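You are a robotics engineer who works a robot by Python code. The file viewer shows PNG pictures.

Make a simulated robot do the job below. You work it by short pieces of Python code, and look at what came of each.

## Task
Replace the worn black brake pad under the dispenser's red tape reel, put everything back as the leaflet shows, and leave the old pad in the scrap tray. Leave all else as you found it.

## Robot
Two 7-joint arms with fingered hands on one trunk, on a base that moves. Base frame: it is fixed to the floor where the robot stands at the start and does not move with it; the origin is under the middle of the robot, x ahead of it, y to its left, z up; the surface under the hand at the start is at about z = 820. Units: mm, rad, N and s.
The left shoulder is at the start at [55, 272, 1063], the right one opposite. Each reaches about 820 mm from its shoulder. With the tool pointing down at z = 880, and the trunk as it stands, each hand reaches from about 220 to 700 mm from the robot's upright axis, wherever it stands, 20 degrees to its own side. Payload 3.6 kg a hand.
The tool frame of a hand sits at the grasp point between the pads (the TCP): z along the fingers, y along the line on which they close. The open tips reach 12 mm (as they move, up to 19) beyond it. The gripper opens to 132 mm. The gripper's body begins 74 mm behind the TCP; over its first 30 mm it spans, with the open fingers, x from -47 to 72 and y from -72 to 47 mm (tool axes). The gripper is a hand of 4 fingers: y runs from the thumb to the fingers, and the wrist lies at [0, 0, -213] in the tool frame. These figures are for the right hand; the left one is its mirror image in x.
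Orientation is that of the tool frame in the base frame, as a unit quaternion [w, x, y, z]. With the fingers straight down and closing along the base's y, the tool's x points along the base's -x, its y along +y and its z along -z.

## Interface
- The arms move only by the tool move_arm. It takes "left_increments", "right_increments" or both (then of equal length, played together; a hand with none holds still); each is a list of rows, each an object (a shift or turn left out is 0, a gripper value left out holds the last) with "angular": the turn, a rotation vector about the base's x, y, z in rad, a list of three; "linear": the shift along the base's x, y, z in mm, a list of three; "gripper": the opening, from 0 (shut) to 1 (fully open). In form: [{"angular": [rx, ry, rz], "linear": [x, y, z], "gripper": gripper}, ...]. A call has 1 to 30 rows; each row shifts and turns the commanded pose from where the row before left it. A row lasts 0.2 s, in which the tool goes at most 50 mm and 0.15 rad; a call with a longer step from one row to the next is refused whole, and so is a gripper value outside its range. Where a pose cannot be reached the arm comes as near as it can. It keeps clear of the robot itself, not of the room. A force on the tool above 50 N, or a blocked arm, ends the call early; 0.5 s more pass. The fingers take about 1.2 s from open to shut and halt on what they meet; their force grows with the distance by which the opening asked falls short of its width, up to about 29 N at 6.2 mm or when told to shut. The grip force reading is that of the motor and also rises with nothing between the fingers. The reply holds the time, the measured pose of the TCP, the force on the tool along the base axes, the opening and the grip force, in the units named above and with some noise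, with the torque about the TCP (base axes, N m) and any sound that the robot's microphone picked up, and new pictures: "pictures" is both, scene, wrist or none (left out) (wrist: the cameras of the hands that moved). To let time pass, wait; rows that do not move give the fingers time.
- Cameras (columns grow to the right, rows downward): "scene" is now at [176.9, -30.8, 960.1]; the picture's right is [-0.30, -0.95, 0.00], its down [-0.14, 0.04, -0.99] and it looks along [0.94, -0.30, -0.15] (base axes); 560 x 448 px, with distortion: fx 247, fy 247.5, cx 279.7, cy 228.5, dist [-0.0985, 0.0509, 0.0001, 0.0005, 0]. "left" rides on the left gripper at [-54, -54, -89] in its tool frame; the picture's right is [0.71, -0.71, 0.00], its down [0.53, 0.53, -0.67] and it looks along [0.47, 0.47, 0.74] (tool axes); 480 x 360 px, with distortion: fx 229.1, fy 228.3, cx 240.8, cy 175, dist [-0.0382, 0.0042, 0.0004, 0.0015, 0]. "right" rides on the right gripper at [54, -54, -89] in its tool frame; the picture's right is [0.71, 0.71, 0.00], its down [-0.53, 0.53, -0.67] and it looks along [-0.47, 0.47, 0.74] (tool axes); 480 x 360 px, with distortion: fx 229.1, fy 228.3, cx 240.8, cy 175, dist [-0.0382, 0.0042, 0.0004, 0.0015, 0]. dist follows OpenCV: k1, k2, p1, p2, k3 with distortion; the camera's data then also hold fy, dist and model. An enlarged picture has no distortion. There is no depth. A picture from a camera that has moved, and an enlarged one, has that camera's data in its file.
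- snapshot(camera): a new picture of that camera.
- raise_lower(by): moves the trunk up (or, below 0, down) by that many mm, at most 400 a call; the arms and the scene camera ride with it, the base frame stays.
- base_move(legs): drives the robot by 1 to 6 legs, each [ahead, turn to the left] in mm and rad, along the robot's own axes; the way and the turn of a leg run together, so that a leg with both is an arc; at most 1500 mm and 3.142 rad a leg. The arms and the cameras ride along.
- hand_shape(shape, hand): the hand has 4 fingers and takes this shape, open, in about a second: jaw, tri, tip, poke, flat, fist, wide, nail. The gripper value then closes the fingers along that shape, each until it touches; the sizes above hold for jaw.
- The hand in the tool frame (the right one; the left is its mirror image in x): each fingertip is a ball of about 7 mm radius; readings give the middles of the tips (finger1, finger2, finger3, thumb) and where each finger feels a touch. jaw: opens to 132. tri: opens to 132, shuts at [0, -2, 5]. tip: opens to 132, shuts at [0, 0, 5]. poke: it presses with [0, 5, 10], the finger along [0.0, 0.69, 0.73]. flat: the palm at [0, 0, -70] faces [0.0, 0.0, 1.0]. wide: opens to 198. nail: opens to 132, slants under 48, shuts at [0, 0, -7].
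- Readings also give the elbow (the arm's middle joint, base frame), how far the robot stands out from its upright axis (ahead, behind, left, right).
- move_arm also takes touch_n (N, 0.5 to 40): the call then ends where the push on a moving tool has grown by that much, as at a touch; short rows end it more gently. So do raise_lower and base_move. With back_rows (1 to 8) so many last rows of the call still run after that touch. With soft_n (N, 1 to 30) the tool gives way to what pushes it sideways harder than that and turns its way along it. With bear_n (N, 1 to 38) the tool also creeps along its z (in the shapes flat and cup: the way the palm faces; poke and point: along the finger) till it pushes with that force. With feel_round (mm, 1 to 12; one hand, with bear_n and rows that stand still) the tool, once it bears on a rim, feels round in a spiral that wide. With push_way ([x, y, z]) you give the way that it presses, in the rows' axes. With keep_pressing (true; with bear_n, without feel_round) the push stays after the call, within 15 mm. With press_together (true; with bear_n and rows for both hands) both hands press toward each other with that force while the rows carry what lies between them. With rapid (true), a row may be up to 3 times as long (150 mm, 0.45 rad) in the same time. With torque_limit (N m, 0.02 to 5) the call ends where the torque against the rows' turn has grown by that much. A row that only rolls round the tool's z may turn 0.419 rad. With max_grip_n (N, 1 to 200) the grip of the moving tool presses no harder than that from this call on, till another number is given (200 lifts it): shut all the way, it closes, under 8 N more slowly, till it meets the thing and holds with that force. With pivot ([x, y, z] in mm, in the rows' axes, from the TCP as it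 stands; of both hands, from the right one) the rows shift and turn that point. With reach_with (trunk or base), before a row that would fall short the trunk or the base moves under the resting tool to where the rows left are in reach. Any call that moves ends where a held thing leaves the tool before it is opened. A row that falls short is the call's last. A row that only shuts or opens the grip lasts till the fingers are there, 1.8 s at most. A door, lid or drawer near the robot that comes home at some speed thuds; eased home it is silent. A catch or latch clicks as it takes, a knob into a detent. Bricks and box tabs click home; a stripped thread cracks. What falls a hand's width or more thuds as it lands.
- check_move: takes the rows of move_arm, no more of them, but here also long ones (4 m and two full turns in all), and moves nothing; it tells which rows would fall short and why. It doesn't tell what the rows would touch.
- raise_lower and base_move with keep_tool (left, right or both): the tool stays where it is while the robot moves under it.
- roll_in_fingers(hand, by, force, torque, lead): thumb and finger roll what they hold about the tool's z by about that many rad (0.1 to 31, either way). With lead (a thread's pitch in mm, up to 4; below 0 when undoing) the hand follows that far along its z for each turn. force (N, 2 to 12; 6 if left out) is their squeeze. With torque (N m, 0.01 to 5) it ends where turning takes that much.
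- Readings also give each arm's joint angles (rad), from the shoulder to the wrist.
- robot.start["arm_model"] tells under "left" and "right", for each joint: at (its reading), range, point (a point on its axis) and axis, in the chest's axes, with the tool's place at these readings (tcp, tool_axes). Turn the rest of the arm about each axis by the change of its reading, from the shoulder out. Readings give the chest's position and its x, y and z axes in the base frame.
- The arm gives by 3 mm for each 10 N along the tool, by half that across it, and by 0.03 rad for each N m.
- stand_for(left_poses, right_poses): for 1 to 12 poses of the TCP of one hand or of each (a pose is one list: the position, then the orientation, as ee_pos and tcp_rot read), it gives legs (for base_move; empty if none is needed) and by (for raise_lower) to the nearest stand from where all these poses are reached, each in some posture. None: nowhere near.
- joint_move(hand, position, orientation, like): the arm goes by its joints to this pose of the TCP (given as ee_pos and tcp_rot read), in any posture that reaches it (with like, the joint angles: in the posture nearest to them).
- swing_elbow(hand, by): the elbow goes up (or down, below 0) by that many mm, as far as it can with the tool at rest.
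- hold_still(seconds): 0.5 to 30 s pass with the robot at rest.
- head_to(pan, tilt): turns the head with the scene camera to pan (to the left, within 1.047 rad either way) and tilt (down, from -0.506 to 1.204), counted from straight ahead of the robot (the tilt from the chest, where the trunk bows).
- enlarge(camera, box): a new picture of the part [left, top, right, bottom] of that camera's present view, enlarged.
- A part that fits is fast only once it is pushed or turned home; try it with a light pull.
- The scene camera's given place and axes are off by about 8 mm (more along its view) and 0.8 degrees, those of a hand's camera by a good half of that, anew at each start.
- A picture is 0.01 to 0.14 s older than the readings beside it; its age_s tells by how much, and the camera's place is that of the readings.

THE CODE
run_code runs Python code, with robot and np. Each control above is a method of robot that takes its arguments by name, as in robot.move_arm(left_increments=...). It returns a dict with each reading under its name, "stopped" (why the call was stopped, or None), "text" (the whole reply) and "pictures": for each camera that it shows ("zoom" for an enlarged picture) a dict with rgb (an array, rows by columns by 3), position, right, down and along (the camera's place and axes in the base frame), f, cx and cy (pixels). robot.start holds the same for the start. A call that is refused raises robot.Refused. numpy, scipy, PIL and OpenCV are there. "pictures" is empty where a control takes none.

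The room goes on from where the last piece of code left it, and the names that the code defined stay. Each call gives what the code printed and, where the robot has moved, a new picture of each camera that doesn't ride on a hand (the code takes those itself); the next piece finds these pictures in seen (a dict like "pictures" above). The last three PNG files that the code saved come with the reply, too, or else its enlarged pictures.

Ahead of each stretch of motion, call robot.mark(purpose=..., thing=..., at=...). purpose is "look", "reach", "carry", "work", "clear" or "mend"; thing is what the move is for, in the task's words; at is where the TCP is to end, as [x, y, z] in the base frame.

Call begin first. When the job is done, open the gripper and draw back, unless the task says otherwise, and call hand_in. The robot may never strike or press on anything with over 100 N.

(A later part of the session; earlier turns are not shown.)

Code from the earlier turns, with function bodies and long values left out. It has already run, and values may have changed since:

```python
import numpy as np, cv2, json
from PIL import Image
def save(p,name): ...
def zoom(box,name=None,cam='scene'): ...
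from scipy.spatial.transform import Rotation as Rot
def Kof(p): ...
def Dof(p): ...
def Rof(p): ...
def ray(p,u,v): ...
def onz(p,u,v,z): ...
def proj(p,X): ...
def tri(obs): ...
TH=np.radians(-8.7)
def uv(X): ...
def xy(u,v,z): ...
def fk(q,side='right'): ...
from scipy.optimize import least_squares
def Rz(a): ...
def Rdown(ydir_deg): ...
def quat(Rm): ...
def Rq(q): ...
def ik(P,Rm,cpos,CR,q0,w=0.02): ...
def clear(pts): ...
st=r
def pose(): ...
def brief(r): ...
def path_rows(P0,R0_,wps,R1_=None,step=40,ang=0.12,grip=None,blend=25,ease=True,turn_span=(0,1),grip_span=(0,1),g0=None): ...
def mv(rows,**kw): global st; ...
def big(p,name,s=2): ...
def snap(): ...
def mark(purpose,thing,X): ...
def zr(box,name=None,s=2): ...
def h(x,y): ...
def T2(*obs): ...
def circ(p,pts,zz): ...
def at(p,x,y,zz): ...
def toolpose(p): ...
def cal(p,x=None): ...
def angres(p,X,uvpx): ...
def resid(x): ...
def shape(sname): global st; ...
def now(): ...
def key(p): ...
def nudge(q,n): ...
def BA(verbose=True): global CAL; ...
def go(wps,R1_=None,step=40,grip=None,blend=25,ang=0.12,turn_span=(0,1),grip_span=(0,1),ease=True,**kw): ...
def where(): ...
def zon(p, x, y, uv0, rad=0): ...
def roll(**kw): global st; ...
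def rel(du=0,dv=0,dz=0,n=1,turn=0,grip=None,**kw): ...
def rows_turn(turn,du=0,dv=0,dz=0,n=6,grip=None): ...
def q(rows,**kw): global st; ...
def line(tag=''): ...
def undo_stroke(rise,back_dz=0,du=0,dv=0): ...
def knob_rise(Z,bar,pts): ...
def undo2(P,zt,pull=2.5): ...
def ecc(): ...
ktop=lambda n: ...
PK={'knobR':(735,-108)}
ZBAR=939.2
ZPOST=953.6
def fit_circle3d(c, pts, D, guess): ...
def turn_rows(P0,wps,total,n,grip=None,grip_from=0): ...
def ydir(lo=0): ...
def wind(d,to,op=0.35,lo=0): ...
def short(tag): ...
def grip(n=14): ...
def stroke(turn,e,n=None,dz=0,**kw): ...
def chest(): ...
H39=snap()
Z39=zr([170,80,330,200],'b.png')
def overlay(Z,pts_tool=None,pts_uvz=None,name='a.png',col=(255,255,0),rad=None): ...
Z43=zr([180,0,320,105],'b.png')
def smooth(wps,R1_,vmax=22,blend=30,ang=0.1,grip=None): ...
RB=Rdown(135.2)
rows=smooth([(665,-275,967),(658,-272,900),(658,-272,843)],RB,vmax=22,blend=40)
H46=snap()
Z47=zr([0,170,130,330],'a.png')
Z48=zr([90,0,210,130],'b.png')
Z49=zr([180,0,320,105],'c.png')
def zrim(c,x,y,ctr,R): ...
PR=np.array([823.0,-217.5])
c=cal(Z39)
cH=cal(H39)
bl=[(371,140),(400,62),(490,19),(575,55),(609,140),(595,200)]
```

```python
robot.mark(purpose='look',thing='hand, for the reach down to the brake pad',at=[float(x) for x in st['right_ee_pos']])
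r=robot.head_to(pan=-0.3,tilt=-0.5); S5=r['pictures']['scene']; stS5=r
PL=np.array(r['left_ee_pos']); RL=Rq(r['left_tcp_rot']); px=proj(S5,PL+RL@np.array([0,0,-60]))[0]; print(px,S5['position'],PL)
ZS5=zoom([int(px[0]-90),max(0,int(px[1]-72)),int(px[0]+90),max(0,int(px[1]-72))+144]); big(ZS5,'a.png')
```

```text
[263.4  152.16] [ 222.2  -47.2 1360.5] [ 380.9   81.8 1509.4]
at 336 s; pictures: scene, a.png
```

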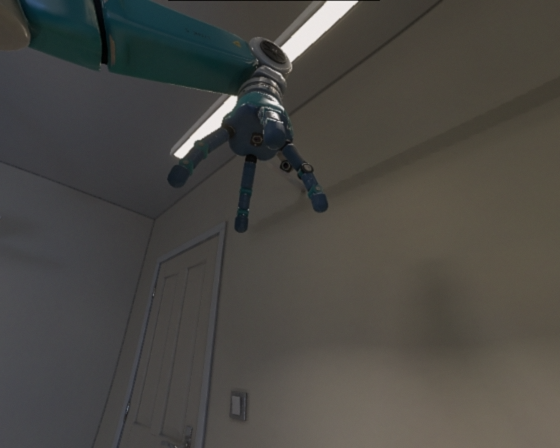

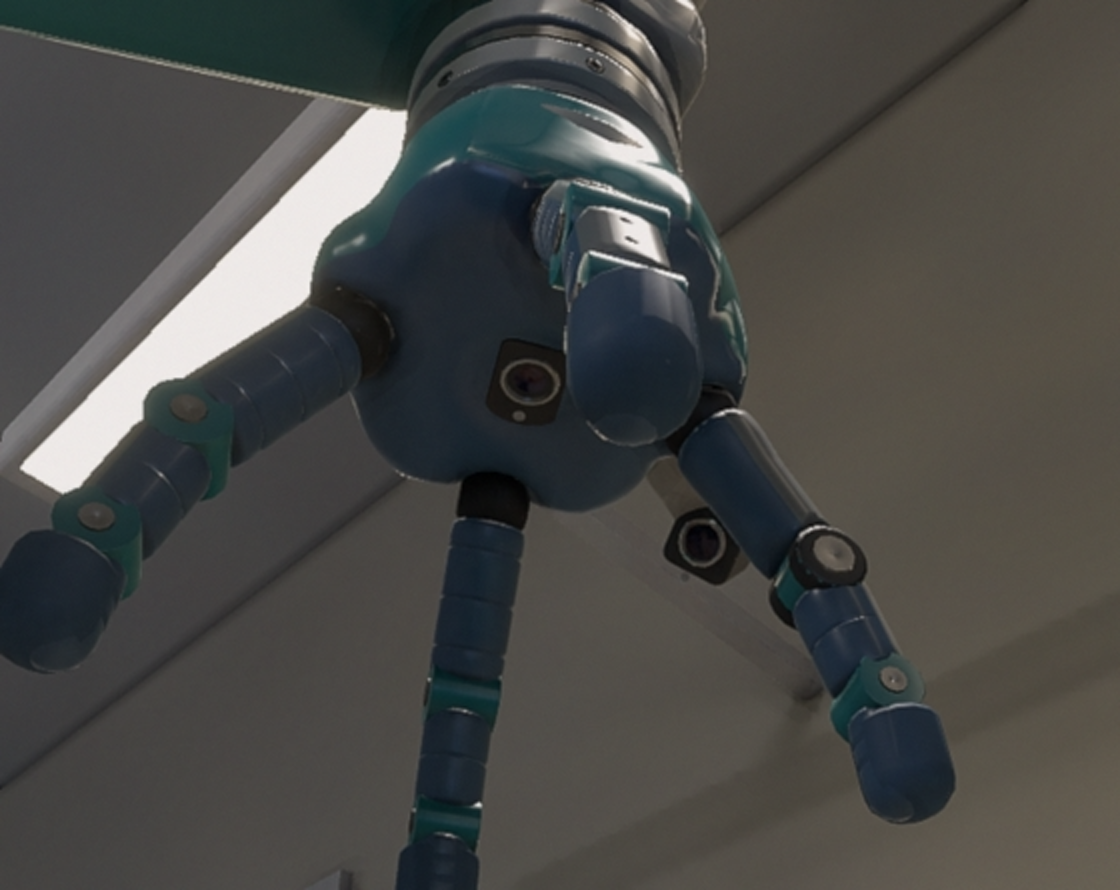

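```python
Z=dict(ZS5); tipsL=np.array(stS5['left_fingertips'])
print([ (proj(Z,PL+RL@t)[0]*2).round() for t in tipsL])
obs={ }
def hit(Zc,x,y,zt):
    o,d=ray(Zc,*h(x,y)); o=RL.T@(o-PL); d=RL.T@d; return (o+d*(zt-o[2])/d[2])[:2]
cand=[(50,622),(903,778),(635,392)]
pp=[proj(Z,PL+RL@t)[0]*2 for t in tipsL]; match=[int(np.argmin([np.linalg.norm(p_-np.array(c_)) for p_ in pp])) for c_ in cand]; print(match)
def f(x):
    Zc=nudge(Z,np.r_[x[:3],0,0,0]); return np.concatenate([proj(Zc,PL+RL@tipsL[m])[0]*2-np.array(c_) for m,c_ in zip(match,cand)]+[x*0.3])
s=least_squares(f,np.zeros(3)); print(s.x,s.fun.round()); Zc=nudge(Z,np.r_[s.x,0,0,0])
print('palm centre lens',hit(Zc,528,382,-70),'hand cam',hit(Zc,703,543,-89))
for x_,y_ in [(352,400),(375,450),(420,480),(460,482),(535,503),(580,512),(620,497),(655,463),(748,360),(735,290),(700,205),(313,275),(345,222),(400,165),(470,155)]:
    print((x_,y_),[ (hit(Zc,x_,y_,zt).round(),round(float(np.linalg.norm(hit(Zc,x_,y_,zt))))) for zt in (-72,-78,-90)])
im=cv2.resize(Z['rgb'],None,fx=2,fy=2).copy()
for zt,col in ((-74,(255,255,0)),(-114,(255,0,0))):
    for a in np.arange(0,360,5):
        pp=proj(Zc,PL+RL@np.array([44*np.cos(np.radians(a)),44*np.sin(np.radians(a)),zt]))[0]*2; cv2.circle(im,tuple(int(v) for v in pp),2,col,-1)
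Image.fromarray(im).save('a.png')
```

```text
[array([474., 933.]), array([ 97., 661.]), array([694., 423.]), array([945., 812.])]
[1, 3, 2]
[ 4.95 -5.94 -5.96] [ 4.  5. -2.  4. -2. -7.  1. -2. -2.]
palm centre lens [3.74 1.33] hand cam [-47.63 -51.54]
(352, 400) [(array([-13.,  33.]), 35), (array([-18.,  33.]), 38), (array([-30.,  33.]), 44)]
(375, 450) [(array([-24.,  27.]), 36), (array([-30.,  27.]), 41), (array([-42.,  27.]), 50)]
(420, 480) [(array([-30.,  17.]), 34), (array([-36.,  17.]), 40), (array([-48.,  16.]), 51)]
(460, 482) [(array([-28.,   9.]), 29), (array([-34.,   8.]), 35), (array([-46.,   7.]), 47)]
(535, 503) [(array([-29.,  -7.]), 30), (array([-35.,  -9.]), 36), (array([-48., -11.]), 49)]
(580, 512) [(array([-29., -17.]), 34), (array([-35., -19.]), 40), (array([-47., -21.]), 52)]
(620, 497) [(array([-22., -24.]), 33), (array([-28., -26.]), 38), (array([-40., -29.]), 49)]
(655, 463) [(array([-11., -29.]), 31), (array([-16., -30.]), 34), (array([-28., -34.]), 44)]
(748, 360) [(array([ 20., -38.]), 43), (array([ 15., -40.]), 42), (array([  5., -44.]), 44)]
(735, 290) [(array([ 34., -30.]), 45), (array([ 29., -32.]), 43), (array([ 20., -35.]), 41)]
(700, 205) [(array([ 48., -19.]), 51), (array([ 44., -20.]), 48), (array([ 36., -23.]), 43)]
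(313, 275) [(array([14., 43.]), 45), (array([ 9., 43.]), 44), (array([-1., 44.]), 44)]
(345, 222) [(array([27., 39.]), 47), (array([22., 39.]), 45), (array([13., 39.]), 41)]
(400, 165) [(array([40., 31.]), 51), (array([36., 31.]), 48), (array([27., 31.]), 41)]
(470, 155) [(array([45., 20.]), 50), (array([41., 20.]), 46), (array([33., 19.]), 38)]
at 336 s; pictures: a.png
```

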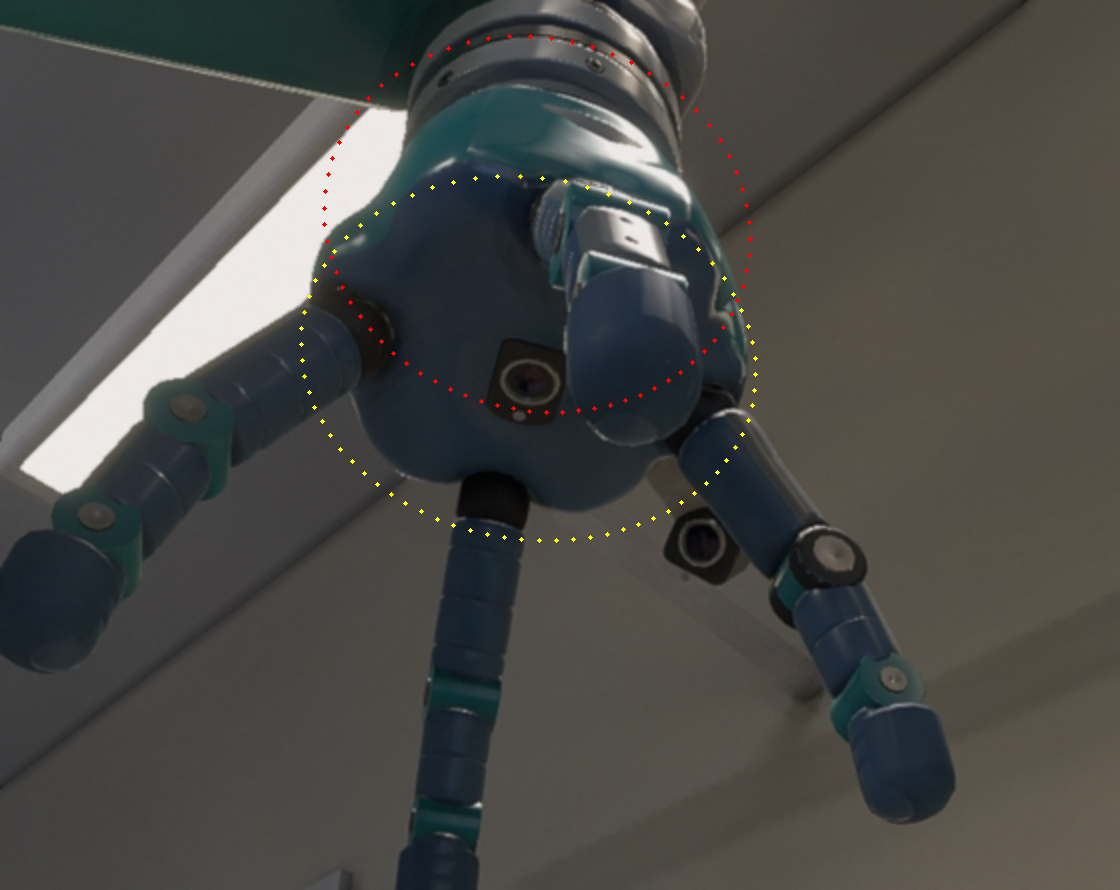

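```python
def Rlean(az_deg,alpha_deg):
    # camera on the low side; hand leans toward table azimuth az
    R0_=Rdown(az_deg-135); a=np.radians(az_deg)+TH; hdir=np.array([np.cos(a),np.sin(a),0])
    return Rot.from_rotvec(np.cross([0,0,1],hdir)*np.radians(alpha_deg)).as_matrix()@R0_
def low_mid(r): return np.array([r/2,-r/2,5.0])
def tcp_for(mid_uvz,Rm,r): return xy(*mid_uvz)-Rm@low_mid(r)
def clear3(pts):
    seg=np.vstack([np.linspace(pts[1],pts[3],20),np.linspace(pts[3],pts[5],20)]); w=np.array([uv(s) for s in seg])
    return np.min(np.sqrt((w[:,0]-544)**2+(w[:,2]-1092)**2+np.maximum(0,w[:,1]+22)**2))
cp,CR=chest()
qred=np.array([0.5,1.65,-1.3,1.53,-1.3,0.75,-1.5])
for cz in (1360,1300,1260):
    cpz=cp.copy(); cpz[2]=cz; print('chest',cz)
    qq=qred.copy()
    for n,P_,R_ in [('above',tcp_for((823,-218,975),Rlean(90,45),36),Rlean(90,45)),('pad',tcp_for((823,-218,838),Rlean(90,45),36),Rlean(90,45)),('pad105',tcp_for((823,-218,838),Rlean(105,45),36),Rlean(105,45)),
                    ('disc90',tcp_for((715,30,832),Rlean(90,45),27),Rlean(90,45)),('disc130',tcp_for((715,30,832),Rlean(130,45),27),Rlean(130,45)),('tray150',tcp_for((838,8,850),Rlean(150,45),36),Rlean(150,45)),('tray170',tcp_for((838,8,850),Rlean(170,45),36),Rlean(170,45)),
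                    ('newpad',xy(589,105,843),Rdown(315)),('reel',xy(645,-75,866),Rdown(315)),('bar',xy(659,-271,833),Rdown(315))]:
        qq,e_,pts=ik(P_,R_,cpz,CR,qq); print('  ',n,qq,round(e_,1),'elbow',uv(pts[3]).round(),'wrist',uv(pts[5]).round(),'clr',round(clear3(pts)))
```

```text
chest 1360
   above [ 0.85  1.37 -1.54  1.33 -1.72  1.58 -1.11] 0.0 elbow [ 703. -268. 1334.] wrist [ 823.  -82. 1147.] clr 258
   pad [ 0.69  0.95 -1.55  0.73 -1.74  1.38 -1.27] 0.0 elbow [ 667. -207. 1219.] wrist [ 823.  -82. 1010.] clr 170
   pad105 [ 0.7   1.05 -1.62  1.   -1.91  1.3  -1.22] 0.0 elbow [ 678. -226. 1239.] wrist [ 788.  -87. 1010.] clr 185
   disc90 [ 0.94  0.33 -1.53  0.2  -1.75  1.54 -1.21] 17.0 elbow [ 551.  -39. 1188.] wrist [ 697.  147. 1021.] clr 75
   disc130 [ 0.96  0.5  -1.74  0.79 -2.01  1.45 -1.26] 0.0 elbow [ 594.  -65. 1204.] wrist [ 625.  138. 1000.] clr 78
   tray150 [ 0.97  0.72 -1.83  0.84 -2.15  1.15 -1.56] 0.0 elbow [ 642. -106. 1233.] wrist [ 720.   76. 1022.] clr 141
   tray170 [ 0.99  0.85 -1.92  1.12 -2.42  1.01 -1.52] 0.0 elbow [ 666. -134. 1256.] wrist [ 704.   32. 1022.] clr 147
   newpad [ 0.86  0.75 -1.45  1.35 -1.97  1.01 -0.44] 0.0 elbow [ 644. -128. 1219.] wrist [ 589.  105. 1056.] clr 81
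   reel [ 0.66  1.26 -1.5   1.81 -2.08  0.83 -0.42] 0.0 elbow [ 693. -273. 1285.] wrist [ 645.  -75. 1079.] clr 102
   bar [ 0.3   1.5  -1.57  1.81 -2.35  0.41 -0.4 ] 0.0 elbow [ 676. -369. 1318.] wrist [ 659. -271. 1046.] clr 118
chest 1300
   above [ 0.89  1.49 -1.45  1.46 -1.72  1.7  -1.12] 0.0 elbow [ 702. -291. 1308.] wrist [ 823.  -82. 1147.] clr 216
   pad [ 0.73  1.17 -1.49  1.07 -1.77  1.49 -1.16] 0.0 elbow [ 691. -242. 1212.] wrist [ 823.  -82. 1010.] clr 159
   pad105 [ 0.73  1.23 -1.55  1.27 -1.94  1.42 -1.18] 0.0 elbow [ 695. -256. 1226.] wrist [ 788.  -87. 1010.] clr 168
   disc90 [ 1.01  0.37 -1.45  0.22 -1.81  1.71 -1.24] 1.6 elbow [ 562.  -29. 1150.] wrist [ 713.  168. 1002.] clr 56
   disc130 [ 1.    0.68 -1.62  1.11 -2.07  1.62 -1.19] 0.0 elbow [ 635.  -89. 1180.] wrist [ 625.  138. 1000.] clr 92
   tray150 [ 1.02  0.9  -1.71  1.13 -2.23  1.31 -1.55] 0.0 elbow [ 673. -134. 1215.] wrist [ 720.   76. 1022.] clr 155
   tray170 [ 1.02  1.02 -1.78  1.36 -2.46  1.16 -1.59] 0.0 elbow [ 688. -165. 1234.] wrist [ 704.   32. 1022.] clr 154
   newpad [ 0.87  0.85 -1.34  1.55 -1.97  1.16 -0.39] 0.0 elbow [ 663. -145. 1181.] wrist [ 589.  105. 1056.] clr 81
   reel [ 0.66  1.39 -1.38  1.98 -2.02  0.94 -0.44] 0.0 elbow [ 697. -296. 1258.] wrist [ 645.  -75. 1079.] clr 102
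   bar [ 0.32  1.68 -1.53  2.01 -2.27  0.46 -0.45] 0.0 elbow [ 674. -382. 1313.] wrist [ 659. -271. 1046.] clr 117
chest 1260
   above [ 0.91  1.56 -1.39  1.53 -1.71  1.79 -1.13] 0.0 elbow [ 699. -304. 1287.] wrist [ 823.  -82. 1147.] clr 185
   pad [ 0.75  1.27 -1.45  1.22 -1.78  1.56 -1.13] 0.0 elbow [ 698. -261. 1201.] wrist [ 823.  -82. 1010.] clr 139
   pad105 [ 0.75  1.33 -1.49  1.4  -1.94  1.5  -1.17] 0.0 elbow [ 700. -274. 1213.] wrist [ 788.  -87. 1010.] clr 146
   disc90 [ 1.02  0.59 -1.4   0.66 -1.79  1.82 -1.04] 0.1 elbow [ 618.  -64. 1140.] wrist [ 715.  170. 1000.] clr 78
   disc130 [ 1.04  0.77 -1.57  1.27 -2.06  1.71 -1.17] 0.0 elbow [ 653. -100. 1163.] wrist [ 625.  138. 1000.] clr 99
   tray150 [ 1.06  0.99 -1.66  1.27 -2.24  1.39 -1.56] 0.0 elbow [ 685. -149. 1201.] wrist [ 720.   76. 1022.] clr 139
   tray170 [ 1.06  1.12 -1.73  1.49 -2.45  1.23 -1.64] 0.0 elbow [ 697. -181. 1218.] wrist [ 704.   32. 1022.] clr 151
   newpad [ 0.91  0.92 -1.31  1.65 -1.93  1.23 -0.36] 0.0 elbow [ 674. -150. 1163.] wrist [ 589.  105. 1056.] clr 83
   reel [ 0.71  1.48 -1.35  2.07 -1.95  0.99 -0.44] 0.0 elbow [ 699. -305. 1246.] wrist [ 645.  -75. 1079.] clr 102
   bar [ 0.39  1.81 -1.57  2.12 -2.2   0.47 -0.51] 0.0 elbow [ 667. -388. 1311.] wrist [ 659. -271. 1046.] clr 116
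at 336 s; pictures: none, as the robot has not moved
```

```python
R315=Rdown(315)
mark('reach','spacer over the red reel',xy(*PR,928))
P0,Rc=now()
rows=path_rows(P0,Rc,[xy(659,-271,960),xy(770,-240,1060),xy(*PR,1065)],None,step=16,blend=40,grip=0.30,grip_span=(0.3,1))
n=len(rows); tot=np.radians(315-ydir()); k0=2
for i,r_ in enumerate(rows): r_['angular']=[0,0,float(tot/(n-k0)) if i>=k0 else 0.0]
print(n,tot/(n-k0))
if tot/(n-k0)<0.15:
    mv(rows)
    st=robot.raise_lower(by=-70); brief(st); print(st['right_joint angles'],st['chest position'])
    H50=snap(); big(H50,'a.png'); Z50=zr([180,50,320,155],'b.png'); where()
```

```text
22 0.1569095137967571
at 336 s; pictures: none, as the robot has not moved
```

```python
rows=path_rows(P0,Rc,[xy(659,-271,960),xy(770,-240,1060),xy(*PR,1065)],None,step=14,blend=40,grip=0.30,grip_span=(0.3,1))
n=len(rows); k0=2
for i,r_ in enumerate(rows): r_['angular']=[0,0,float(tot/(n-k0)) if i>=k0 else 0.0]
print(n,tot/(n-k0))
mv(rows)
st=robot.raise_lower(by=-70); brief(st); print(st['right_joint angles'],st['chest position'])
H50=snap(); big(H50,'a.png'); Z50=zr([180,50,320,155],'b.png'); where()
```

```text
25 0.13644305547544097
t 340.9 uvz [ 822.39 -215.69 1065.4 ] F [ 0.85 -0.27  1.2 ] T [-0.04 -0.04 -0.01] gap 39.5 grip 0.1 stopped None
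   > right joints allow a turn about the tool's z of: [4.363, -1.571]
t 342.3 uvz [ 822.06 -216.85  995.6 ] F [-0.48 -0.17 -0.3 ] T [-0.05 -0.02  0.01] gap 39.5 grip 0.0 stopped None
[0.155, 1.902, -0.827, 1.684, -1.237, 0.897, -1.436] [112.1, -147.1, 1296.7]
now [ 822.63 -217.91  996.29] rot err (uvz) [   0.34   -0.42 -787.41] tips [[25.0, -0.1, 4.5], [-0.7, 27.3, 5.1], [-25.9, -0.4, 4.8], [0.0, -26.7, 5.8]]
at 342 s; pictures: scene, a.png, b.png
```

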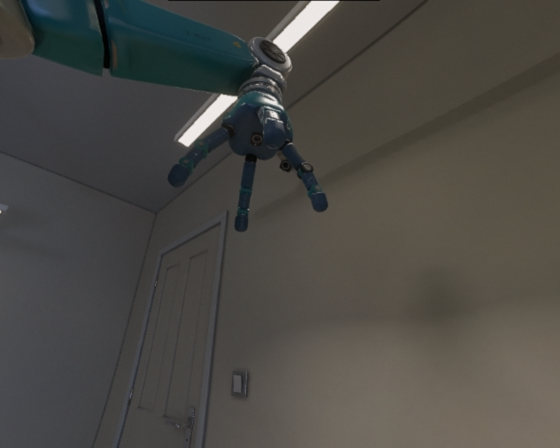

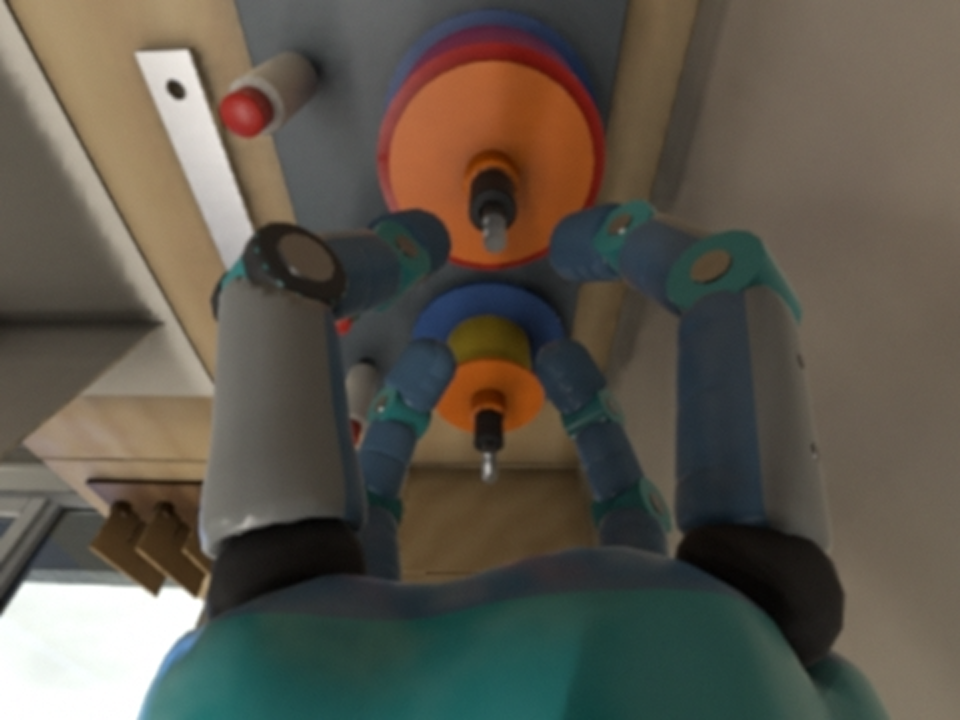

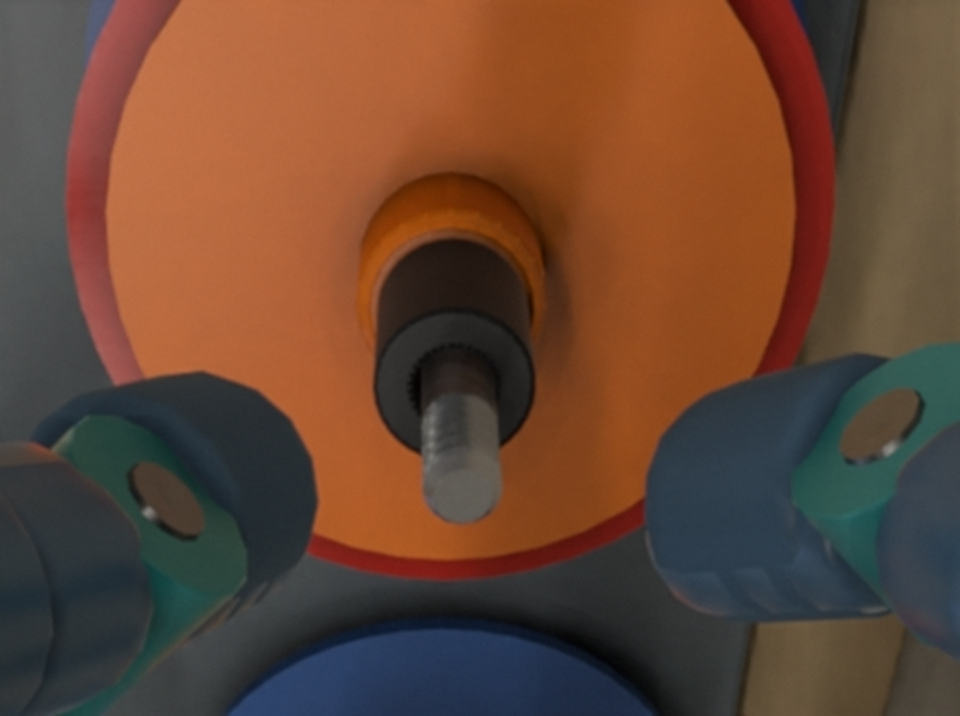

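```python
c=cal(Z50)
print('spacer',circ(c,[(374,385),(398,330),(455,309),(513,330),(536,385),(510,440),(400,438)],931.2),'hole',circ(c,[(409,385),(425,352),(455,342),(485,353),(499,380)],931.2))
print('post',at(c,463,492,ZPOST))
print('reel',circ(c,[(66,200),(110,390),(320,558),(450,580),(620,540),(800,370),(835,200),(780,25),(125,25)],893),'cap',circ(c,[(107,215),(140,370),(340,545),(450,560),(610,522),(765,365),(796,215),(750,35),(165,20)],896.5))
PR=at(c,463,492,ZPOST)[:2]
go([(*PR,927.5)],R315,step=14,touch_n=None) if False else go([(*PR,927.5)],R315,step=14)
q([{'gripper':0.0},{},{}],max_grip_n=7); line('grip'); print(st['right_fingertips'],ecc()); Z51=zr([180,100,320,205],'a.png'); where()
```

```text
spacer (array([ 822.01, -218.63]), np.float64(17.8), 0.1) hole (array([ 821.86, -218.48]), np.float64(10.0), 0.01)
post [ 822.43 -219.16  953.6 ]
reel (array([ 822.  , -219.86]), np.float64(97.0), 0.88) cap (array([ 822.04, -218.75]), np.float64(87.1), 0.23)
t 344.0 uvz [ 821.34 -217.46  925.7 ] F [ 0.43  0.47 -0.8 ] T [-0.01 -0.01 -0.02] gap 39.5 grip 0.1 stopped None
   > right joints allow a turn about the tool's z of: [4.363, -1.571]
grip t 345.9 [ 820.89 -217.13  925.8 ] F [-0.36  0.58  0.16] Tz -0.01 gap 11.7 g 5.3 touch [[10.3, 1.5, 4.6], [1.7, 9.7, 4.3], [-7.2, 2.2, 5.2], [1.2, -7.3, 5.8]] None []
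[[15.4, -0.2, 4.9], [-0.3, 13.8, 4.3], [-11.8, 0.3, 5.5], [-0.2, -12.5, 5.9]] [1.84 0.53 0.  ]
now [ 820.69 -218.05  925.85] rot err (uvz) [   1.04   -0.58 -788.55] tips [[15.4, -0.2, 4.9], [-0.3, 13.8, 4.3], [-11.8, 0.3, 5.5], [-0.2, -12.5, 5.9]]
at 346 s; pictures: scene, a.png
```

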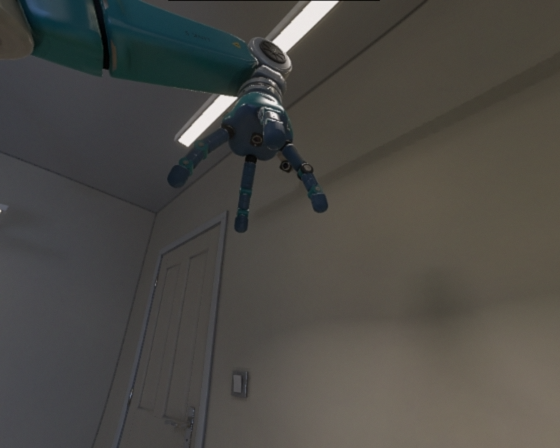

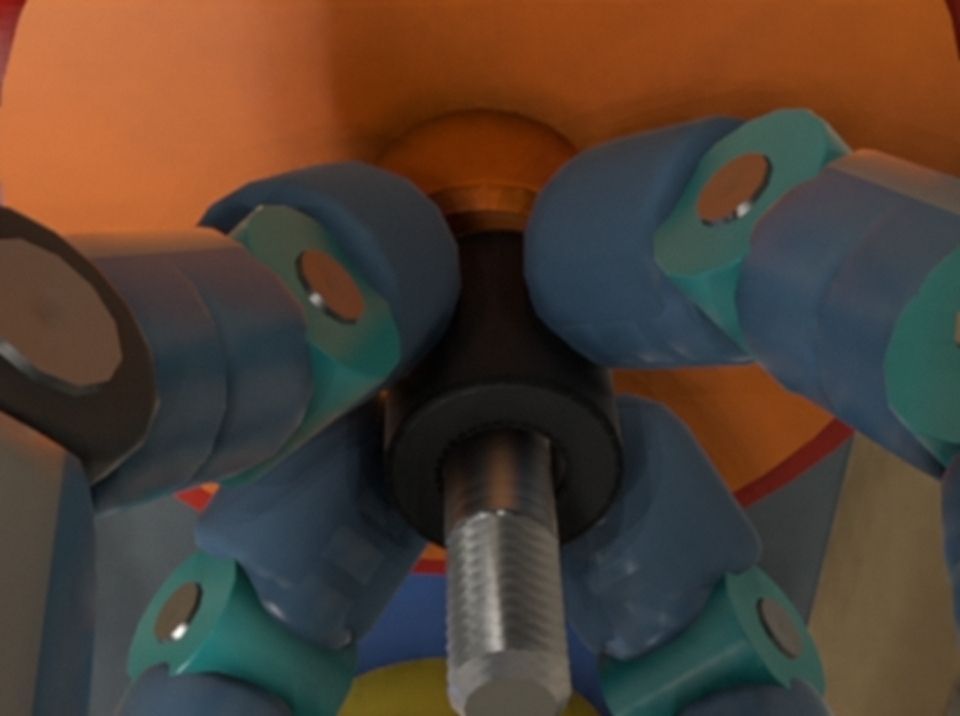

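```python
mark('carry','spacer over the red reel',xy(728,118,836))
q(rows_turn(0,0,0,50,n=7),touch_n=6); line('lift'); Z52=zr([180,100,320,205],'a.png')
if not st['stopped']:
    mv(smooth([(815,-200,985),(735,60,960),(728,118,900),(728,118,843)],R315,vmax=40,blend=35))
    rel(dz=-12,n=8,touch_n=1.5); PK['spacer']=tuple(where())
    mark('clear','spacer over the red reel',xy(728,118,900))
    q([{'gripper':0.25}]); line('open'); H53=snap(); big(H53,'b.png')
```

```text
lift t 348.4 [ 822.39 -218.32  974.3 ] F [-0.59  0.52  0.3 ] Tz 0.02 gap 10.5 g 7.5 touch [[10.5, 0.5, 5.0], [1.0, 11.6, 6.2], [-7.2, 1.8, 4.5], [1.2, -7.1, 6.5]] None []
t 351.7 uvz [726.75 117.78 843.4 ] F [0.58 0.19 0.4 ] T [ 0.02  0.   -0.02] gap 10.9 grip 7.0 stopped None
   > right_touch: [[9.8, 2.1, 4.5], [0.3, 11.2, 4.8], [-7.5, 2.6, 5.6], [0.2, -6.8, 6.0]]
   > right joints allow a turn about the tool's z of: [4.363, -2.094]
t 353.8 uvz [728.15 117.9  834.4 ] F [-0.15 -0.33  1.  ] T [ 0.04 -0.01 -0.01] gap 10.9 grip 7.0 stopped stopped in row 8 (right hand): the force on the tool changed by as much as was asked; the commanded pose now lies on the row's line, as far along as the tool got
   > right_touch: [[10.9, 2.1, 4.7], [1.4, 10.7, 4.4], [-6.9, 1.7, 4.4], [0.6, -7.0, 5.2]]
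   > right joints allow a turn about the tool's z of: [4.363, -1.92]
   > stopped in row 8 (right hand): the force on the tool changed by as much as was asked; the commanded pose now lies on the row's line, as far along as the tool got
now [728.88 117.12 833.95] rot err (uvz) [  -0.72   -3.68 -785.96] tips [[14.0, -0.5, 5.7], [0.1, 15.1, 4.9], [-12.3, 0.1, 4.8], [0.4, -10.8, 5.0]]
open t 354.9 [728.94 118.02 833.9 ] F [-0.26 -0.02  0.76] Tz -0.03 gap 30.9 g 0.0 touch None None []
at 355 s; pictures: scene, a.png, b.png
```

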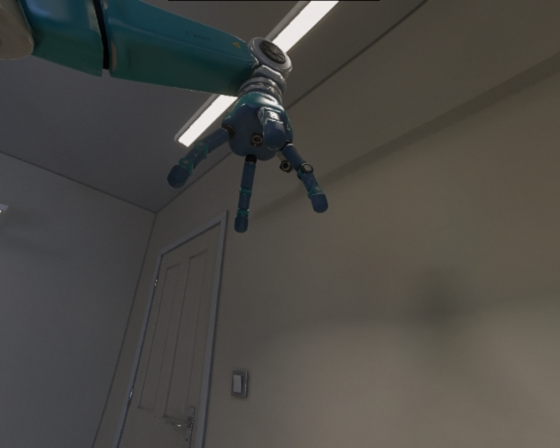

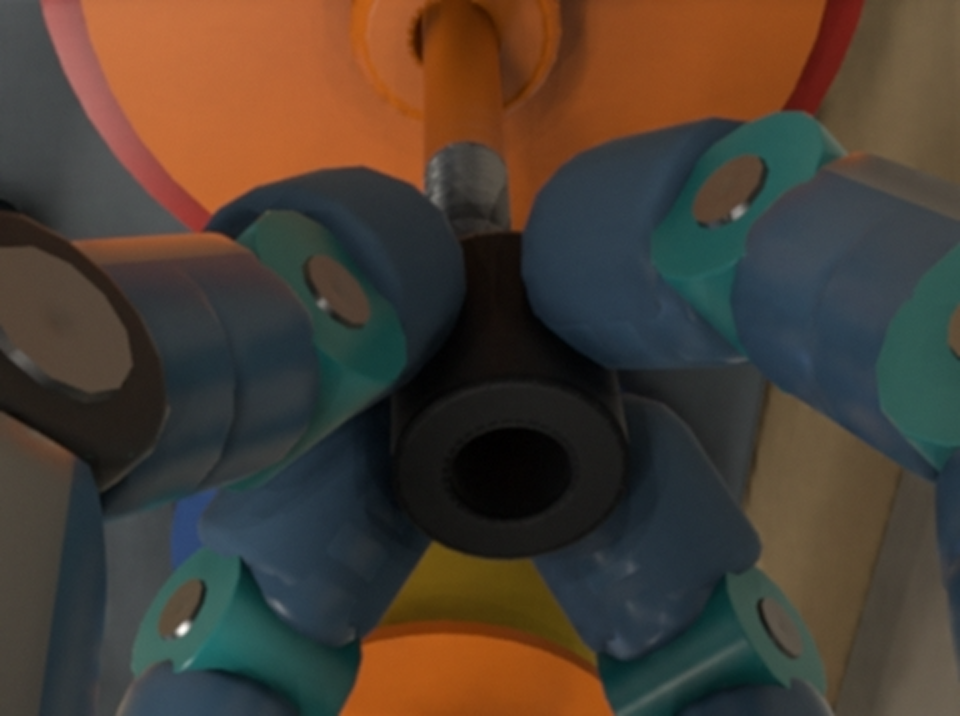

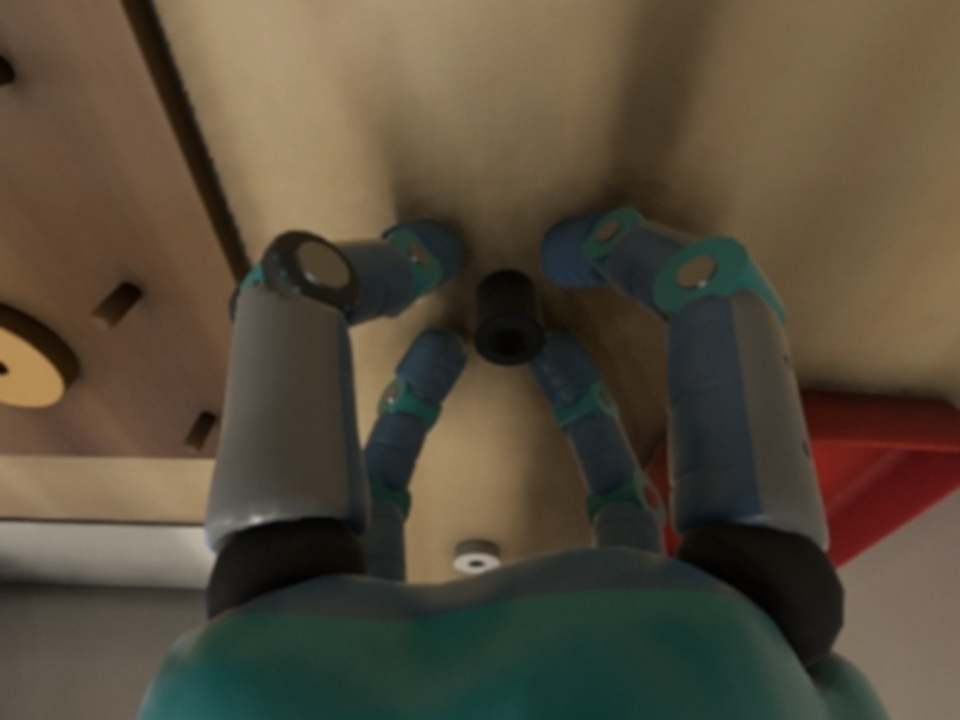

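```python
c=cal(H53); print('spacer',circ(c,[(475,335),(510,311),(544,337),(510,365)],841),'board edge',at(c,150,0,820),at(c,248,265,820),'board right',at(c,100,457,830),'pad',at(c,0,368,839),at(c,66,385,839))
PR=np.array([822.3,-218.4])
mark('reach','red tape reel',xy(*PR,890))
rows=smooth([(729,118,900),(740,60,970),(815,-200,990),(*PR,985),(*PR,930)],R315,vmax=45,blend=30)
for r_ in rows[3:]: r_['gripper']=0.87
mv(rows)
Z54=zr([160,30,340,165],'a.png'); p=where()
c=cal(Z54)
```

```text
spacer (array([731.26, 117.73]), np.float64(17.6), 0.14) board edge [660.44 185.63 820.  ] [660.26 126.3  820.  ] board right [579.39  48.28 830.  ] pad [587.73 104.76 839.  ] [603.38  97.93 839.  ]
t 358.4 uvz [ 821.51 -217.24  931.5 ] F [ 0.52 -0.73  0.3 ] T [-0.    0.01 -0.01] gap 112.3 grip 0.1 stopped None
   > right joints allow a turn about the tool's z of: [4.363, -1.571]
now [ 821.52 -218.24  930.71] rot err (uvz) [  -2.61   -0.97 -786.9 ] tips [[64.1, 0.0, 5.0], [0.2, 63.8, 4.6], [-63.8, 0.4, 4.9], [0.0, -64.2, 5.1]]
at 358 s; pictures: scene, a.png
```

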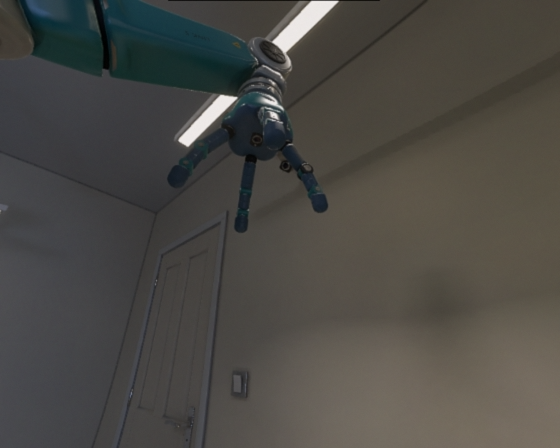

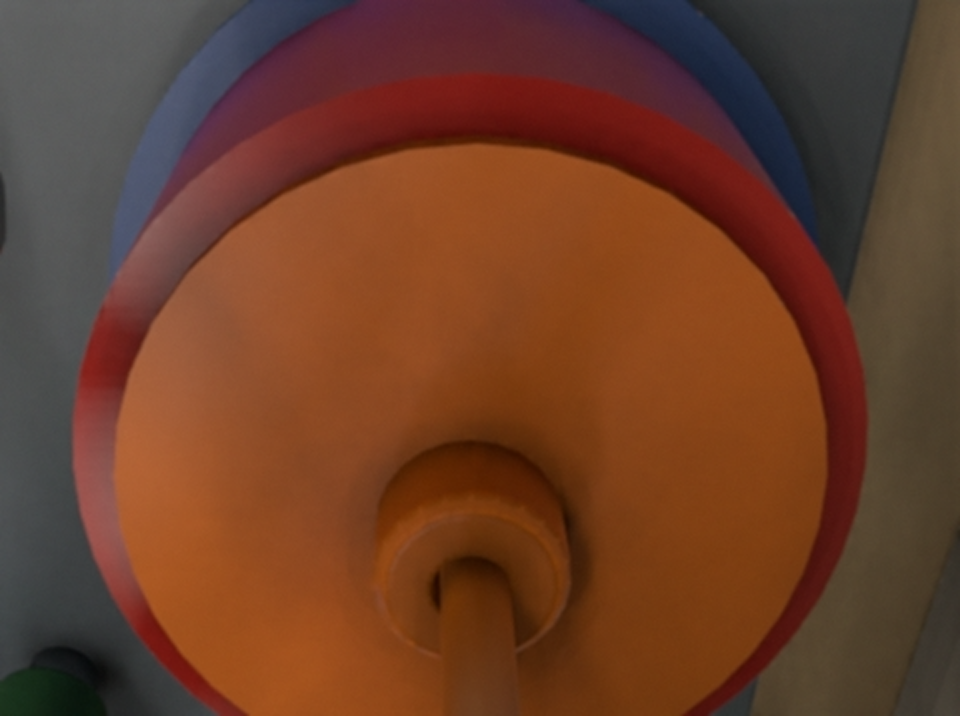

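```python
rc=circ(c,[(73,440),(105,305),(220,150),(470,74),(720,150),(840,290),(868,430),(840,570),(740,695),(200,695),(100,570)],893)
print('reel',rc,'cap',circ(c,[(115,455),(150,325),(280,190),(470,143),(660,185),(790,310),(828,450),(795,590),(700,705),(240,705),(145,595)],896.5))
d=rc[0]-p[:2]
q(rows_turn(0,d[0],d[1],-28,n=2)+rows_turn(0,0,0,890.5-p[2]+28,n=4),touch_n=4); short('down')
q([{'gripper':0.0},{},{}],max_grip_n=12); line('grip'); print(st['right_fingertips'],ecc()); H55=snap(); big(H55,'a.png'); where()
```

```text
reel (array([ 821.6 , -219.76]), np.float64(97.8), 0.35) cap (array([ 821.53, -219.43]), np.float64(86.6), 0.21)
down t 360.7 [ 820.47 -217.7   890.9 ] F [-0.2  -0.03 -1.2 ] Tz -0.04 gap 112.3 g 0.0  
grip t 362.2 [ 820.68 -217.77  890.9 ] F [ 0.17  0.13 -0.06] Tz 0.02 gap 91.4 g 11.7 touch [[49.1, -0.5, 5.0], [0.8, 47.2, 4.6], [-47.4, -0.2, 5.4], [0.7, -50.9, 5.6]] None []
[[52.7, 0.1, 5.1], [-0.4, 51.4, 5.0], [-52.4, 0.6, 4.8], [0.1, -53.7, 5.0]] [-0.71  1.42  0.  ]
now [ 822.01 -218.59  890.35] rot err (uvz) [  -1.85   -0.77 -788.02] tips [[52.7, 0.1, 5.1], [-0.4, 51.4, 5.0], [-52.4, 0.6, 4.8], [0.1, -53.7, 5.0]]
at 362 s; pictures: scene, a.png
```

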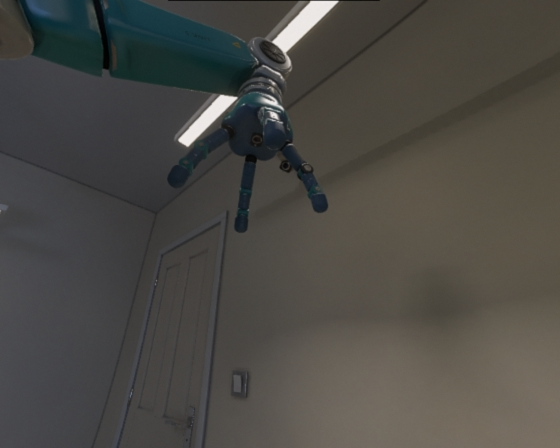

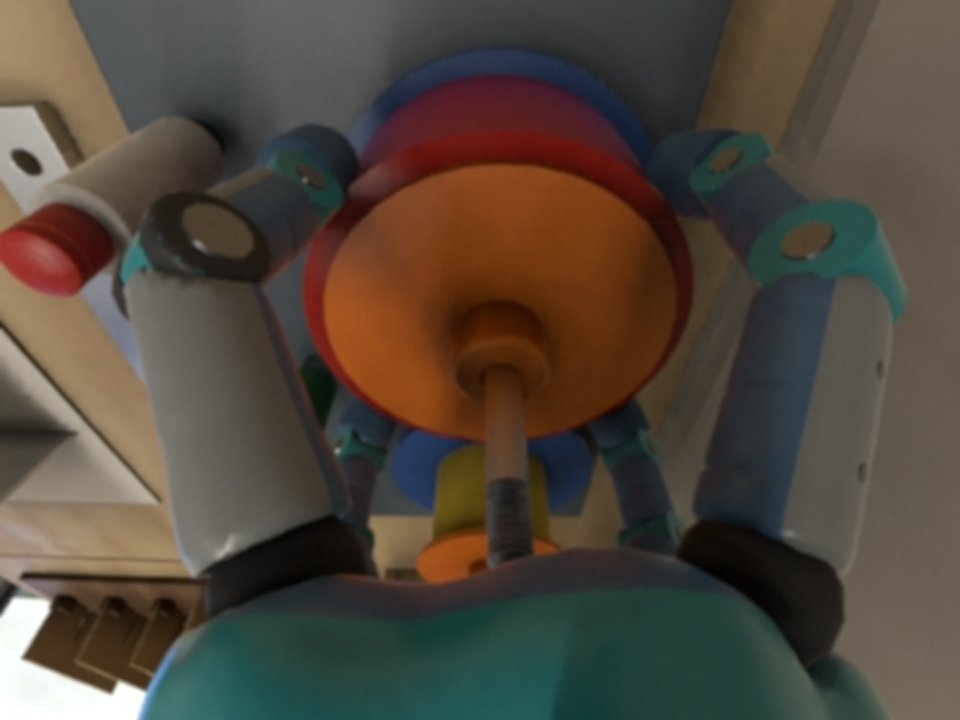

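```python
mark('carry','red tape reel',xy(645,-75,866))
q(rows_turn(0,0,0,58,n=8),touch_n=7); line('lift'); REEL_REF=dict(H=snap()); 
REEL_REF['hub']=zr([200,140,310,220],'a.png'); REEL_REF['roller']=zr([50,0,190,105],'b.png'); REEL_REF['right']=zr([270,0,410,105]); big(REEL_REF['H'],'c.png'); where()
```

```text
lift t 364.9 [ 821.66 -218.83  948.9 ] F [ 0.16 -0.38 -0.4 ] Tz 0.0 gap 89.9 g 12.0 touch [[48.6, -0.4, 5.0], [0.7, 46.8, 4.9], [-47.8, -1.1, 4.8], [0.4, -49.8, 5.2]] None []
now [ 821.64 -218.12  947.55] rot err (uvz) [   0.79   -0.25 -787.73] tips [[52.7, 0.1, 5.1], [-0.4, 51.4, 5.0], [-52.4, 0.6, 4.8], [0.1, -53.7, 5.0]]
at 365 s; pictures: scene, a.png, b.png, c.png
```

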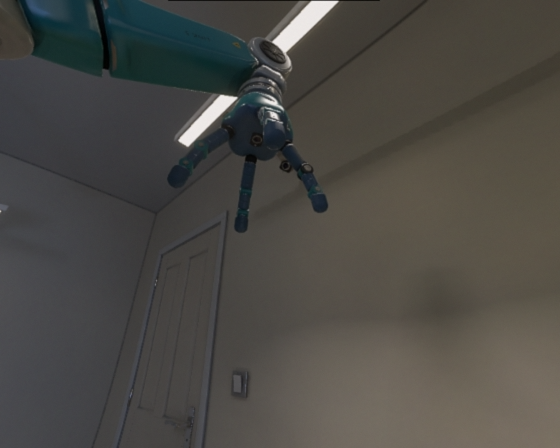

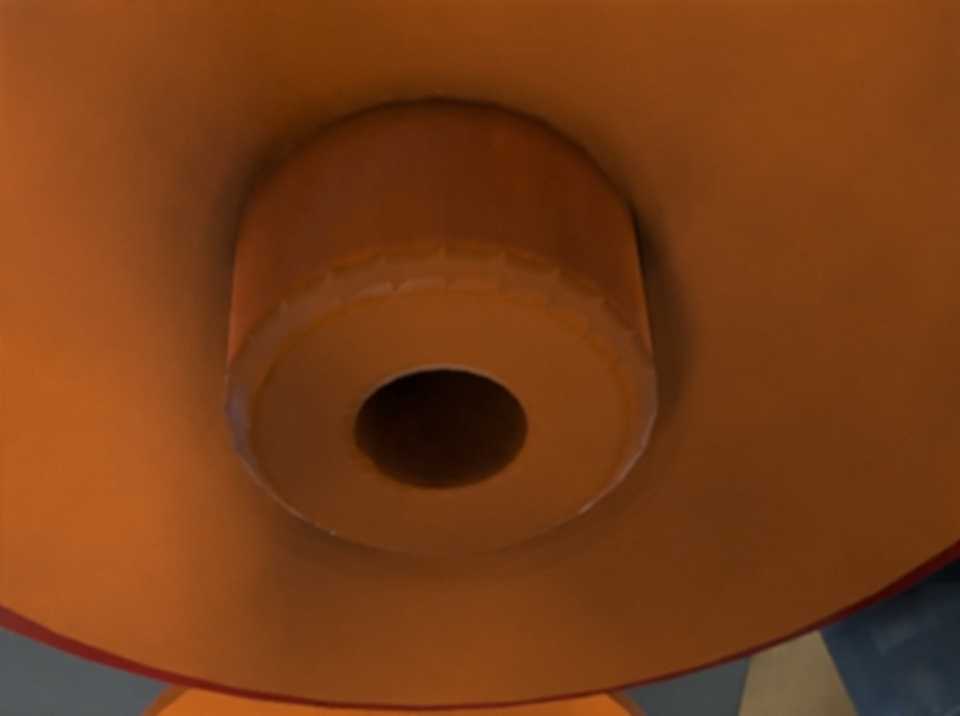

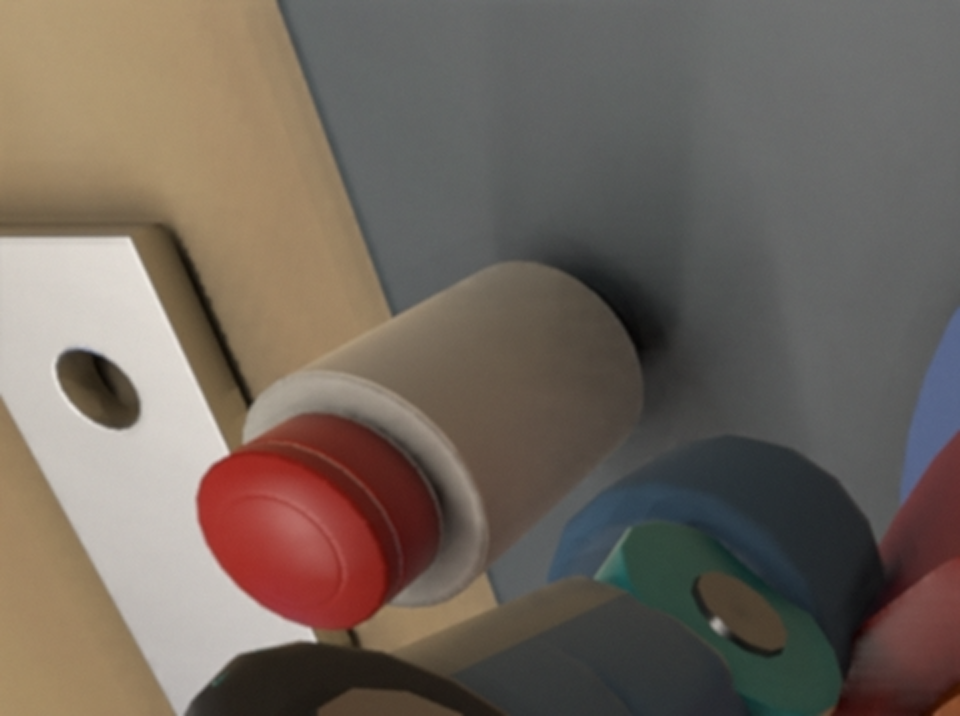

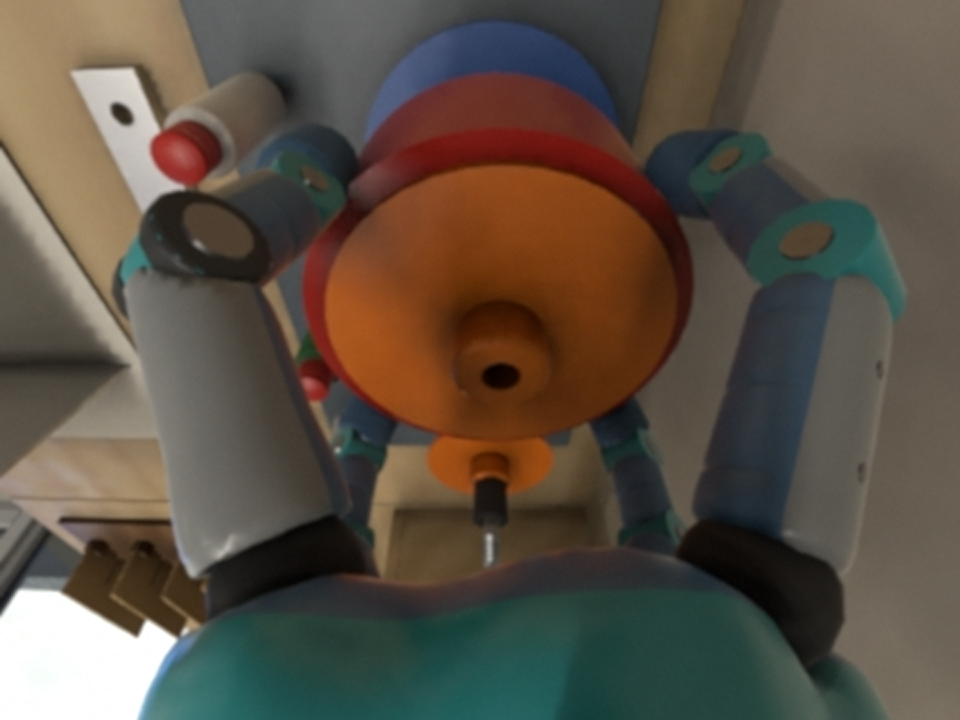

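```python
q(rows_turn(0,0,0,40,n=4),touch_n=7); short('lift')
if not st['stopped']:
    p=uv(now()[0])
    mv(smooth([(p[0],p[1],1022),(690,-105,1005),(650,-72,950),(650,-72,873)],R315,vmax=32,blend=22))
    H56=snap(); big(H56,'a.png')
    rel(dz=-12,n=8,touch_n=2); PK['reel']=tuple(where()); print(st['right_joint angles'],uv(st['right_elbow']))
```

```text
lift t 367.0 [ 822.22 -219.25  988.9 ] F [ 0.52  0.59 -1.2 ] Tz 0.02 gap 89.9 g 12.2  
t 370.5 uvz [650.06 -71.9  872.5 ] F [ 0.52 -0.12 -1.1 ] T [ 0.01  0.03 -0.03] gap 89.9 grip 12.1 stopped None
   > right_touch: [[49.8, -1.0, 5.4], [1.0, 47.4, 4.0], [-48.6, -1.2, 4.9], [0.2, -49.9, 4.9]]
   > right joints allow a turn about the tool's z of: [4.363, -2.443]
t 372.6 uvz [650.13 -71.08 866.1 ] F [-0.53  0.83 -0.4 ] T [-0.03 -0.    0.02] gap 89.9 grip 11.9 stopped stopped in row 8 (right hand): the force on the tool changed by as much as was asked; the commanded pose now lies on the row's line, as far along as the tool got
   > right_touch: [[49.2, -0.9, 5.0], [1.8, 47.4, 5.3], [-47.5, 0.6, 5.0], [-0.1, -49.4, 5.2]]
   > right joints allow a turn about the tool's z of: [4.363, -2.443]
   > stopped in row 8 (right hand): the force on the tool changed by as much as was asked; the commanded pose now lies on the row's line, as far along as the tool got
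now [650.18 -71.27 863.93] rot err (uvz) [   0.61    4.6  -778.43] tips [[52.7, 0.1, 5.1], [-0.4, 51.4, 5.0], [-52.4, 0.6, 4.8], [0.1, -53.7, 5.0]]
[0.284, 1.286, -0.843, 1.957, -2.059, 1.176, -0.599] [ 674.93 -332.33 1202.4 ]
at 373 s; pictures: scene, a.png
```

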